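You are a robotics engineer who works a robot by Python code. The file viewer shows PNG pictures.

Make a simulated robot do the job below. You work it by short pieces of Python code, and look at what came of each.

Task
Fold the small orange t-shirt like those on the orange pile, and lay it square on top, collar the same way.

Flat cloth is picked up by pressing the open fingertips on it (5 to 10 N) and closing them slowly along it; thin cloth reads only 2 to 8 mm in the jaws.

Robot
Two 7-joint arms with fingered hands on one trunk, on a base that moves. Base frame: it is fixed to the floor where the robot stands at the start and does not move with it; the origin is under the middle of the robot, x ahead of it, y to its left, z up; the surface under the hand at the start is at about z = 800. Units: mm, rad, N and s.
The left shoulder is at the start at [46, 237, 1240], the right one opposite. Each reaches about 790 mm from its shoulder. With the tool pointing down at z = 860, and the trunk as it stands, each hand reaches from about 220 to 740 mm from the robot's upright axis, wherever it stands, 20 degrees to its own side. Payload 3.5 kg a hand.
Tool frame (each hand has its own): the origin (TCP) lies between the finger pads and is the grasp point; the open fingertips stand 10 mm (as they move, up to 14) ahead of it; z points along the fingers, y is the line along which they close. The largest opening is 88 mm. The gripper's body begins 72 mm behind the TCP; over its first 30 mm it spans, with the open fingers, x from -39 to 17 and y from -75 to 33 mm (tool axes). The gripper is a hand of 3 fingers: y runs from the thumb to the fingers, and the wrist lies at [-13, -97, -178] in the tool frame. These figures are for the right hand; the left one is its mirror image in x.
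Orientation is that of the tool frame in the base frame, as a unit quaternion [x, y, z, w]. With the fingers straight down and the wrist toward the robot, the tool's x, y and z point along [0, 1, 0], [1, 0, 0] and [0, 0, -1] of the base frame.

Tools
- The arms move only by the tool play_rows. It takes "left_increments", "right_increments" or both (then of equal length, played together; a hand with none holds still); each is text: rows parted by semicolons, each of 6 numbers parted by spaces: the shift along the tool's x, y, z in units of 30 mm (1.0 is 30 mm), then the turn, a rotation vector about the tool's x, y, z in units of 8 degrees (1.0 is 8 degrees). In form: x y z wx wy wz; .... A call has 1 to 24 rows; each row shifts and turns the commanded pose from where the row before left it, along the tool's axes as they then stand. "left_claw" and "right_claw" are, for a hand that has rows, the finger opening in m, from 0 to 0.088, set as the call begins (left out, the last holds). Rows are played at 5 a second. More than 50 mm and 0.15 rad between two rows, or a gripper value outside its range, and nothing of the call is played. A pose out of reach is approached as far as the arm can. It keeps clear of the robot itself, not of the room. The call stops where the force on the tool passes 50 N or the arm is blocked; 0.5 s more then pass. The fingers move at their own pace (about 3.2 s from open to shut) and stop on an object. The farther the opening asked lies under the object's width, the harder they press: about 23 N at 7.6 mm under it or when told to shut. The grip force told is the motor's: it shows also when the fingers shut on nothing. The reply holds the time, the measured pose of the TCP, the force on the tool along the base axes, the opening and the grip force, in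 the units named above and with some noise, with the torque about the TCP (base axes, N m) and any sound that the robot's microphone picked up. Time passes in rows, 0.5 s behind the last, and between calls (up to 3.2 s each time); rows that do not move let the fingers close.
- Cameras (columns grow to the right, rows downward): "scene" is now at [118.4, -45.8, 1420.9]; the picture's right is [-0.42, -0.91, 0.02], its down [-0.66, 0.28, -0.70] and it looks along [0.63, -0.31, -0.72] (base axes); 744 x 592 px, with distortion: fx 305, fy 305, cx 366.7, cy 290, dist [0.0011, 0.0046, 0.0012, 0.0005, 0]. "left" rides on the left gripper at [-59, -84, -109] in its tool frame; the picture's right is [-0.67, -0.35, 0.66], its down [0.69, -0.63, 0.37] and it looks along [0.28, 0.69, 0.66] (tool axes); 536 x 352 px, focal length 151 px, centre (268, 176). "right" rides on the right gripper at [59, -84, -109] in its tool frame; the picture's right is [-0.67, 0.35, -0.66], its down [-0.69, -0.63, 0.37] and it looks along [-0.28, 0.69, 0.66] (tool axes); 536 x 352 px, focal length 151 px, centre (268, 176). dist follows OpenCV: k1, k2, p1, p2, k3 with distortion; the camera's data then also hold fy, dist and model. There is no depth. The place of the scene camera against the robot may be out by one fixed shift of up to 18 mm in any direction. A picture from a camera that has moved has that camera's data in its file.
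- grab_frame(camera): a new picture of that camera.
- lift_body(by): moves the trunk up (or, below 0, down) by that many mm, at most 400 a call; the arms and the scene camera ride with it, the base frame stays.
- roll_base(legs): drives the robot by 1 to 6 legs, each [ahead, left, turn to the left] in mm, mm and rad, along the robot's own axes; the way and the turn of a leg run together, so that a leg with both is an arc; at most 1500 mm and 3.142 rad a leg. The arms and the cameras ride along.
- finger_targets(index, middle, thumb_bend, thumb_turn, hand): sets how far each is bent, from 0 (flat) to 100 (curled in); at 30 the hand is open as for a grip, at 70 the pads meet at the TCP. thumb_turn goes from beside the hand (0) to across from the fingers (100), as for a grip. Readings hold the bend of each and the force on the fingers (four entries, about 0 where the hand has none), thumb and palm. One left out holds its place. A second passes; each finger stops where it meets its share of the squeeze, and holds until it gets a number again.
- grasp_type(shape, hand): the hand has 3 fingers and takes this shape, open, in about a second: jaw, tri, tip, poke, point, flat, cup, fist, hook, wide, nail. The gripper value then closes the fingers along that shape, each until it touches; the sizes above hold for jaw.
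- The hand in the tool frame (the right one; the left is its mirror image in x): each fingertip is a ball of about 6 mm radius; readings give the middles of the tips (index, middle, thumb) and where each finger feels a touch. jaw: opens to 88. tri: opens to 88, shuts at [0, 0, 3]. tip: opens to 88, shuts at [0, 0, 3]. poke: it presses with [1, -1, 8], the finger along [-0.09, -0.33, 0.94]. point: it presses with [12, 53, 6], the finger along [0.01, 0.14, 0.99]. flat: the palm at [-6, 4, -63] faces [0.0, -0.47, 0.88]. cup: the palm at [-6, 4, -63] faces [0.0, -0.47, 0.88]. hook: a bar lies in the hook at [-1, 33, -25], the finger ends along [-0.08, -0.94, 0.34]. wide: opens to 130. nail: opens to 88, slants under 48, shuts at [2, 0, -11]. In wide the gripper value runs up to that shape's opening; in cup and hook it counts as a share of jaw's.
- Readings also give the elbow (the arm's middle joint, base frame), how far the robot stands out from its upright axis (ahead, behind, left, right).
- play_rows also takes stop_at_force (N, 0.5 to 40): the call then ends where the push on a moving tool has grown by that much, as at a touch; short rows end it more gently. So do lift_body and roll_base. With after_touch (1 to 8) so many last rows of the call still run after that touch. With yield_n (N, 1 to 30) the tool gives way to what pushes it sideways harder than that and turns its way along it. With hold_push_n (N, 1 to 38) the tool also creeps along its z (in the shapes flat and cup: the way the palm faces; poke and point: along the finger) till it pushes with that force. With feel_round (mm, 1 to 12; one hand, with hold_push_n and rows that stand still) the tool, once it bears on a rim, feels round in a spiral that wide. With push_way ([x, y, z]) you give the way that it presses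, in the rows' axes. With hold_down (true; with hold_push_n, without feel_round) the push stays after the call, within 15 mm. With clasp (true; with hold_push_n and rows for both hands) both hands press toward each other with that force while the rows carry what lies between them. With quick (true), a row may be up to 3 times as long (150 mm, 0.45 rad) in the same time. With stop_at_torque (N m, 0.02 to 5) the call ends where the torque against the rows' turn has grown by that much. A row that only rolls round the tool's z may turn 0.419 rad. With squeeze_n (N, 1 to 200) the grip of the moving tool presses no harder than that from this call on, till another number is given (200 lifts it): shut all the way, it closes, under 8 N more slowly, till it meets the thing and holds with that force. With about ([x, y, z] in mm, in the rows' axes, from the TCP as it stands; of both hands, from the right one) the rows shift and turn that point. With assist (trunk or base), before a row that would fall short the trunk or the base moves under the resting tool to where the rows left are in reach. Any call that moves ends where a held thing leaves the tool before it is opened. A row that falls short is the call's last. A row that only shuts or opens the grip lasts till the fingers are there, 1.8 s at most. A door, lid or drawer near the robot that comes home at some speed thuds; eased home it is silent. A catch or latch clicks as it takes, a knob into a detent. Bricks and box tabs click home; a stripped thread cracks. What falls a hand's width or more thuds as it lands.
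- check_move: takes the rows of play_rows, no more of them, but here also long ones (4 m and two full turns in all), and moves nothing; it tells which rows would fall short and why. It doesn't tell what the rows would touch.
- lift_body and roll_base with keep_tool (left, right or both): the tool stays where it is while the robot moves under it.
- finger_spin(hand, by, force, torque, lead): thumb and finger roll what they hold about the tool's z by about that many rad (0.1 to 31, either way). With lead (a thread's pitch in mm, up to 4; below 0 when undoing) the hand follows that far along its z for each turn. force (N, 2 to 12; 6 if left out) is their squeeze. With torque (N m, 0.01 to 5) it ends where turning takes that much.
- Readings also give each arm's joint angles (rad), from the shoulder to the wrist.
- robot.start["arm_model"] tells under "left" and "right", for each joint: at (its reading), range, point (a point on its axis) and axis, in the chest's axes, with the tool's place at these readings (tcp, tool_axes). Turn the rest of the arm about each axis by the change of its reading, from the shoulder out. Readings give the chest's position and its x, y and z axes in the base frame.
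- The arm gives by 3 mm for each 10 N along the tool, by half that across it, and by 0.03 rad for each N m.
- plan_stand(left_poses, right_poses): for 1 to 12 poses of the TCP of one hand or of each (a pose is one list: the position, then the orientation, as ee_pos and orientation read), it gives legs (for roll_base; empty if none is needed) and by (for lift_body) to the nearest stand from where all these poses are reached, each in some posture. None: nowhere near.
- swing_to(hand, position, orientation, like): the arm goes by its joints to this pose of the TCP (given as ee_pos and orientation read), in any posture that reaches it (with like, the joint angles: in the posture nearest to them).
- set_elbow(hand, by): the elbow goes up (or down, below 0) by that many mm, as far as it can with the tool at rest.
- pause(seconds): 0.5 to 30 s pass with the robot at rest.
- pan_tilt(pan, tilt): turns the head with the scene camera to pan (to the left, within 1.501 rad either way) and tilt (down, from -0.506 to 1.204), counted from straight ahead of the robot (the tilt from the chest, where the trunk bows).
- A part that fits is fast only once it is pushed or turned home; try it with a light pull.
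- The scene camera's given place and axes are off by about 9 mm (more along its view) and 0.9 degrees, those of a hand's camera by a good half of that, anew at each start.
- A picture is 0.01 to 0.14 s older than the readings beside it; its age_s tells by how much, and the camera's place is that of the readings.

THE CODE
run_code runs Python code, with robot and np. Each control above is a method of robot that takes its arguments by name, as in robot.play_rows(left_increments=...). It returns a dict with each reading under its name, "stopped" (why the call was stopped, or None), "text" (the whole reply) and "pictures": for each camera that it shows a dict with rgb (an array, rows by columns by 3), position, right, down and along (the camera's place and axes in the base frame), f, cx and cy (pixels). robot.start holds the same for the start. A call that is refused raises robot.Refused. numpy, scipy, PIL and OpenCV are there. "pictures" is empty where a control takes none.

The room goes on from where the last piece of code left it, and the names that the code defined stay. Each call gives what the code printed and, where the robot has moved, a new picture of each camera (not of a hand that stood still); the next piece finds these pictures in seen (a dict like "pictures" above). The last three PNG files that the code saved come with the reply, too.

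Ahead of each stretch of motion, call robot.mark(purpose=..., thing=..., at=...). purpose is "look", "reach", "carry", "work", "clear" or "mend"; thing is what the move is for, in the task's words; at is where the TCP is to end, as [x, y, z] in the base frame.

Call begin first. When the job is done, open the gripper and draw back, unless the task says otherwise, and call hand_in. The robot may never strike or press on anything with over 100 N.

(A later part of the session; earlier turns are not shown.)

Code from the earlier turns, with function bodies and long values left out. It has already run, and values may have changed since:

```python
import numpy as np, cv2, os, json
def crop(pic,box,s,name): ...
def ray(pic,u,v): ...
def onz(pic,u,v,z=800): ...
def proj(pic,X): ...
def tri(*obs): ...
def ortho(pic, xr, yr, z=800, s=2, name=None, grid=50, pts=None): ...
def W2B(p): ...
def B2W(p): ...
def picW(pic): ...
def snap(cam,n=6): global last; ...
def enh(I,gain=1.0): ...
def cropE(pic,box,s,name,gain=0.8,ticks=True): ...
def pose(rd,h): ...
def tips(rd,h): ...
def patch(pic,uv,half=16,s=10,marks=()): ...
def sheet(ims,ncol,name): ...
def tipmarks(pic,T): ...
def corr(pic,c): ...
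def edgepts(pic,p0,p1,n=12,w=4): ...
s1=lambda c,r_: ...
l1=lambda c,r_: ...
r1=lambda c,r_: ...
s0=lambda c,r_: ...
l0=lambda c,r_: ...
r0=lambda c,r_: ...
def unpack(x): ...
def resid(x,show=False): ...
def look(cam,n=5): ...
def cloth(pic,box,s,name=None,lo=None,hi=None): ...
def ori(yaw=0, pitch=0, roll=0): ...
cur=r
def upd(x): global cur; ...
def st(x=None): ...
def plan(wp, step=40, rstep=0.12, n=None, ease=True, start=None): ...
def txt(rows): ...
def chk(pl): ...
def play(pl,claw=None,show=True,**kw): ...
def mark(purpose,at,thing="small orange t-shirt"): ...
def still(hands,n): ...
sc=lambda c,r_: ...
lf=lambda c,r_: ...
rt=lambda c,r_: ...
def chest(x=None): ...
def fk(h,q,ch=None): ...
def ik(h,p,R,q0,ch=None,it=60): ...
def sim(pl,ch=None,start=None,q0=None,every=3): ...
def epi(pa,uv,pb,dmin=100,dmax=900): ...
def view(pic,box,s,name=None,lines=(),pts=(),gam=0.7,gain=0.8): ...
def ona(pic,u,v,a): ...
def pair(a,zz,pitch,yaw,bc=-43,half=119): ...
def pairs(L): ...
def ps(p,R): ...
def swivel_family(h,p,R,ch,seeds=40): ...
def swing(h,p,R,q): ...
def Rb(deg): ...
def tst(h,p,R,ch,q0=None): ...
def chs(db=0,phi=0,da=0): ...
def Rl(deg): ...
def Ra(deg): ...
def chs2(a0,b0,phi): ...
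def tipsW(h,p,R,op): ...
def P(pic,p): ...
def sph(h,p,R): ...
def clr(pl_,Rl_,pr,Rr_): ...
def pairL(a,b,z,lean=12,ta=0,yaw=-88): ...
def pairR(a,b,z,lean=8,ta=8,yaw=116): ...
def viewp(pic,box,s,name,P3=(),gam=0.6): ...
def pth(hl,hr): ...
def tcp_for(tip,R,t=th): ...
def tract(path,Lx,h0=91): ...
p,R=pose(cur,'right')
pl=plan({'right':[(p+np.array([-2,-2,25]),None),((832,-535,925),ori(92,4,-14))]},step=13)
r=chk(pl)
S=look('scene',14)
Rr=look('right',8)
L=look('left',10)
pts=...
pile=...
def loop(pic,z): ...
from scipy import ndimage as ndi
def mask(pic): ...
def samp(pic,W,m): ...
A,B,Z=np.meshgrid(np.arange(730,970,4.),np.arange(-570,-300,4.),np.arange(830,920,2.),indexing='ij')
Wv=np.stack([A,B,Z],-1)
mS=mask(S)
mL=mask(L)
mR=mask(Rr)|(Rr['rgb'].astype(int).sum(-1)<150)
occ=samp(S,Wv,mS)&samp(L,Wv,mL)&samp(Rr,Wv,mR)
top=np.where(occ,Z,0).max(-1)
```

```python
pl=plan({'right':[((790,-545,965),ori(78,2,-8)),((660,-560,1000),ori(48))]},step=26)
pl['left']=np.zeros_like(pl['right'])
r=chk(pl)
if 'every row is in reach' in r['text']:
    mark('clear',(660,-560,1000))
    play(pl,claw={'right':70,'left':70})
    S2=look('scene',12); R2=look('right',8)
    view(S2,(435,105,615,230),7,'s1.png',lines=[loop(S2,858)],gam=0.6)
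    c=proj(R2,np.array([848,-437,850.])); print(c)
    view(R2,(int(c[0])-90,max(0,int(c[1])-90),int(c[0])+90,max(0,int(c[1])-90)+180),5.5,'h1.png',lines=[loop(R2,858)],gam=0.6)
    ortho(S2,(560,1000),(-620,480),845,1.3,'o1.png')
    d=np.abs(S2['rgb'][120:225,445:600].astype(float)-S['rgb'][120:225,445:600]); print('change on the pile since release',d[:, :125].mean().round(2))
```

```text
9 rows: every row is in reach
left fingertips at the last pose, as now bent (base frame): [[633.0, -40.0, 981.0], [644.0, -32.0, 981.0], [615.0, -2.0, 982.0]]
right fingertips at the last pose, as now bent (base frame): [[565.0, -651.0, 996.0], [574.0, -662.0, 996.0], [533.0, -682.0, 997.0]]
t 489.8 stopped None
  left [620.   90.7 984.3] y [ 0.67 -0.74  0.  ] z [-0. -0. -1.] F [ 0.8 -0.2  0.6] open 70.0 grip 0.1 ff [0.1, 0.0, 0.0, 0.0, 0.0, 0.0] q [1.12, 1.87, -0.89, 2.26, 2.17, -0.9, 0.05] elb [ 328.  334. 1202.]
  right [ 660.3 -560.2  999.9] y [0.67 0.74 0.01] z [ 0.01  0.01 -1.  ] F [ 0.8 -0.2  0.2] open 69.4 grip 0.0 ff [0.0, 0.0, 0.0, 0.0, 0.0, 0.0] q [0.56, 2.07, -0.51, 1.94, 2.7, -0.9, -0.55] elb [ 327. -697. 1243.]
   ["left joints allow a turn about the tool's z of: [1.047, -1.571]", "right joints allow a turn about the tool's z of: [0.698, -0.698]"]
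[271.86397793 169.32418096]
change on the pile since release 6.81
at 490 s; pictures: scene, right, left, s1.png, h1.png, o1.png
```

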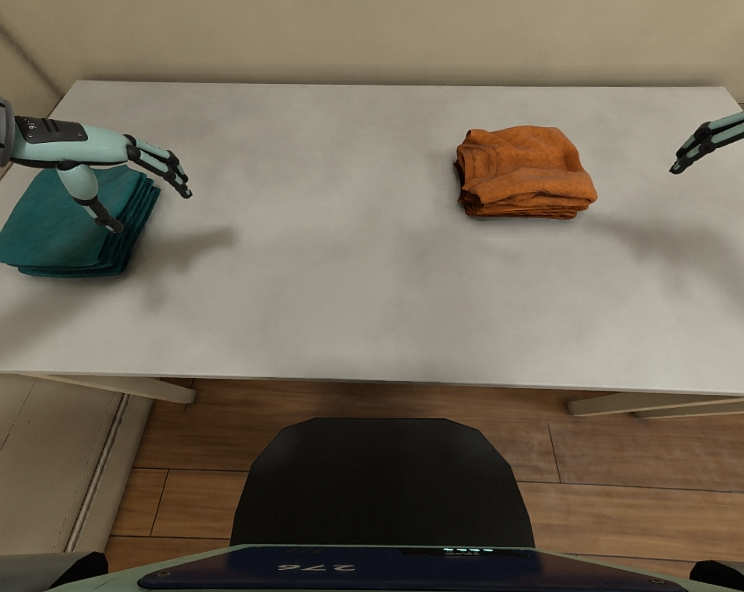

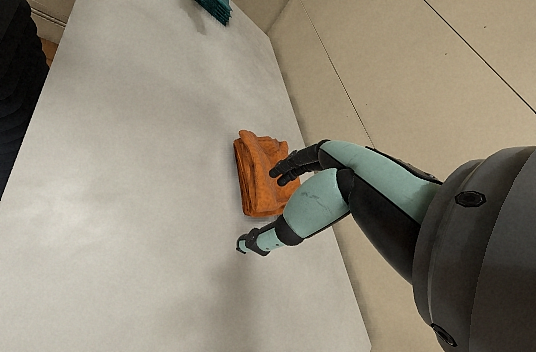

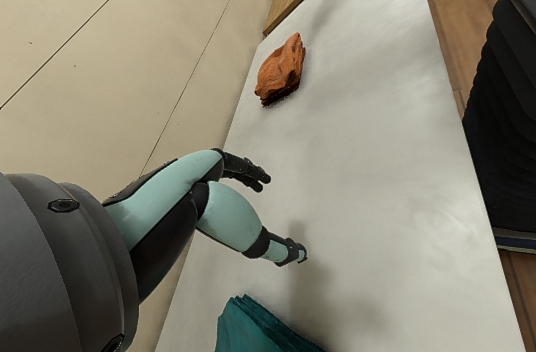

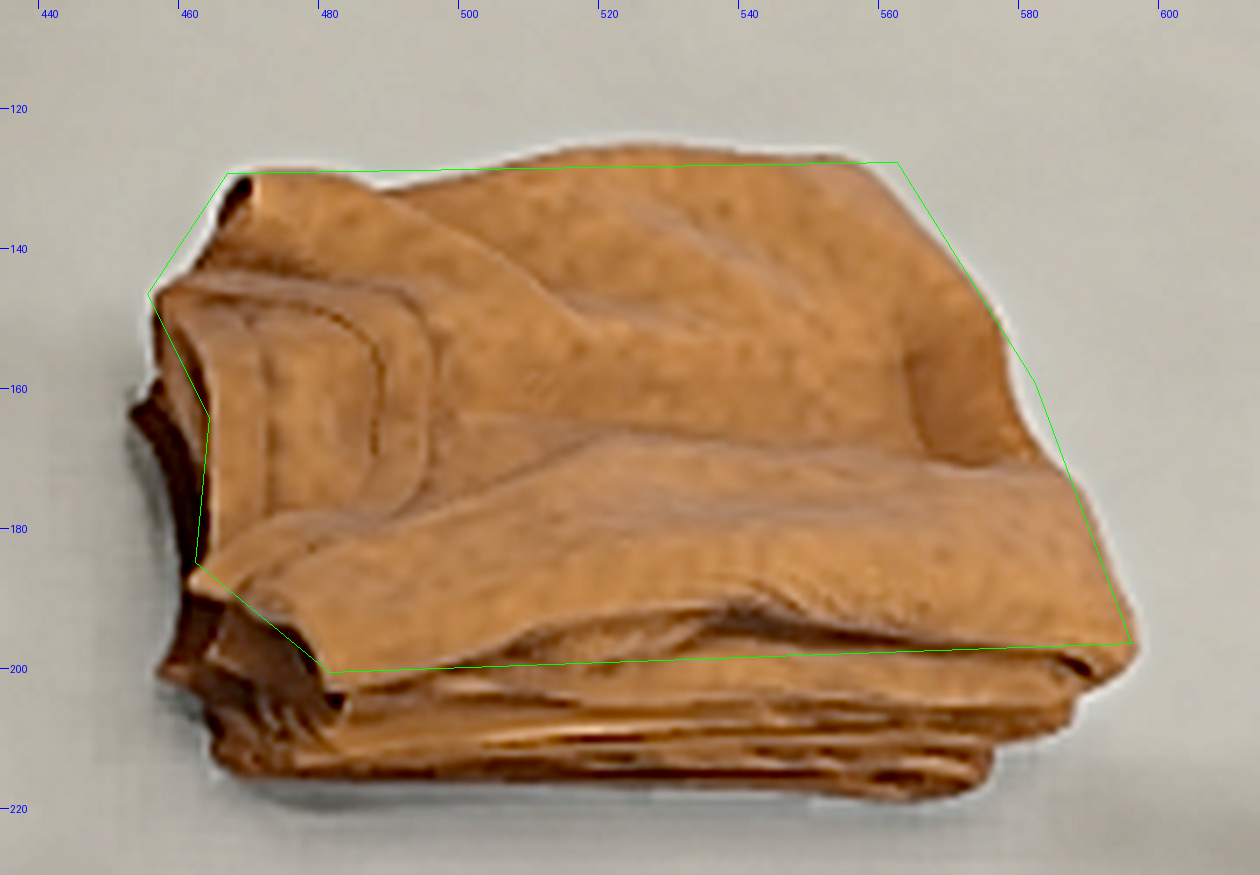

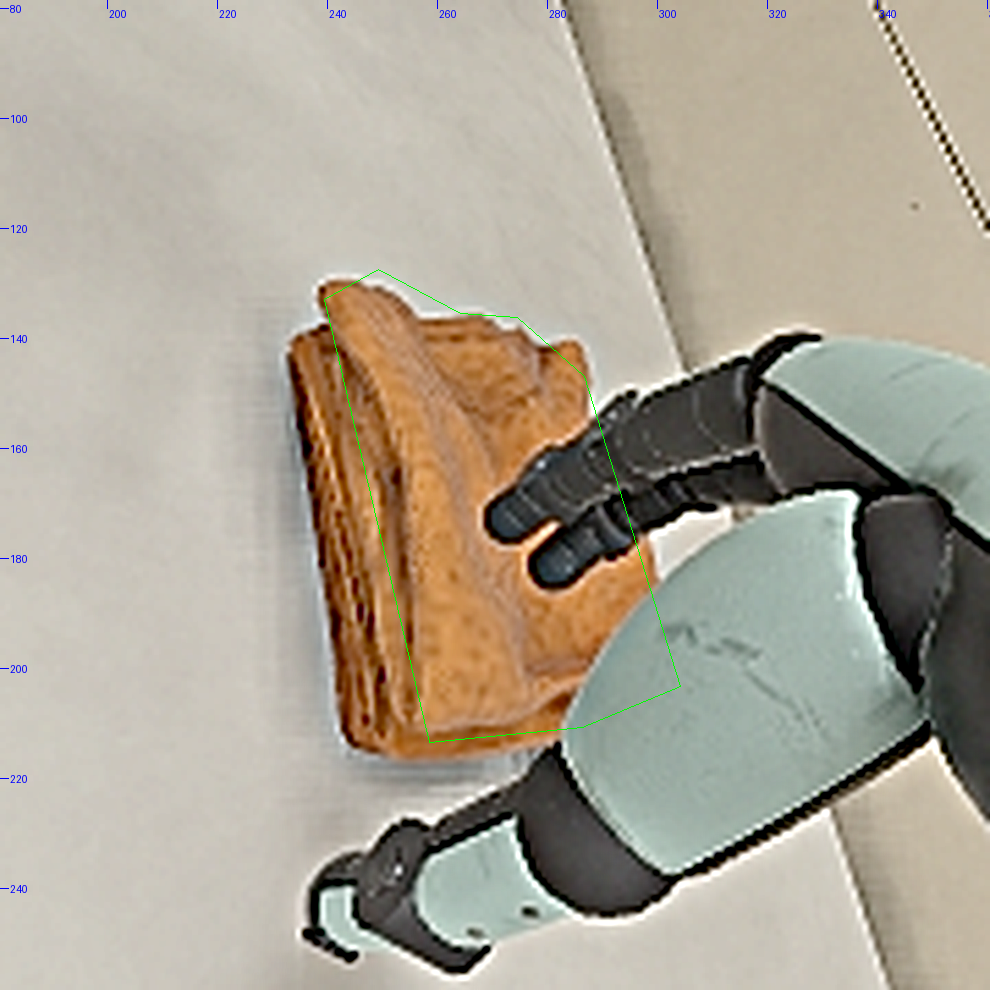

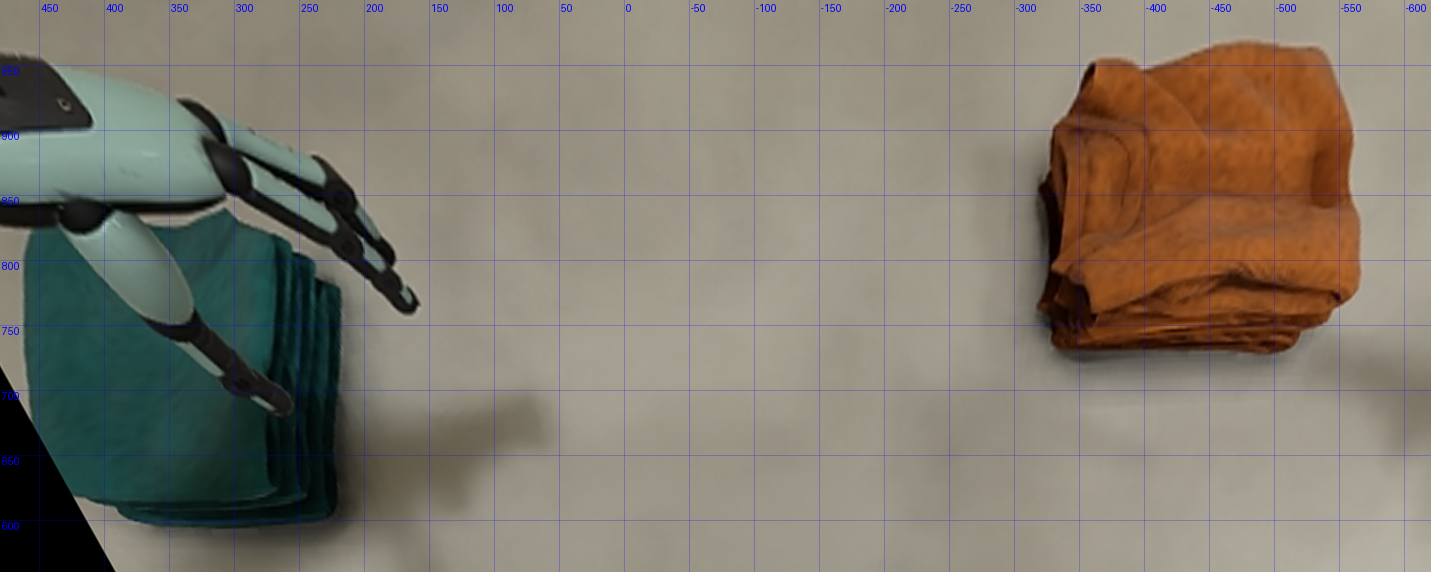

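Request:
hand_in()

```text
Handed in.
```

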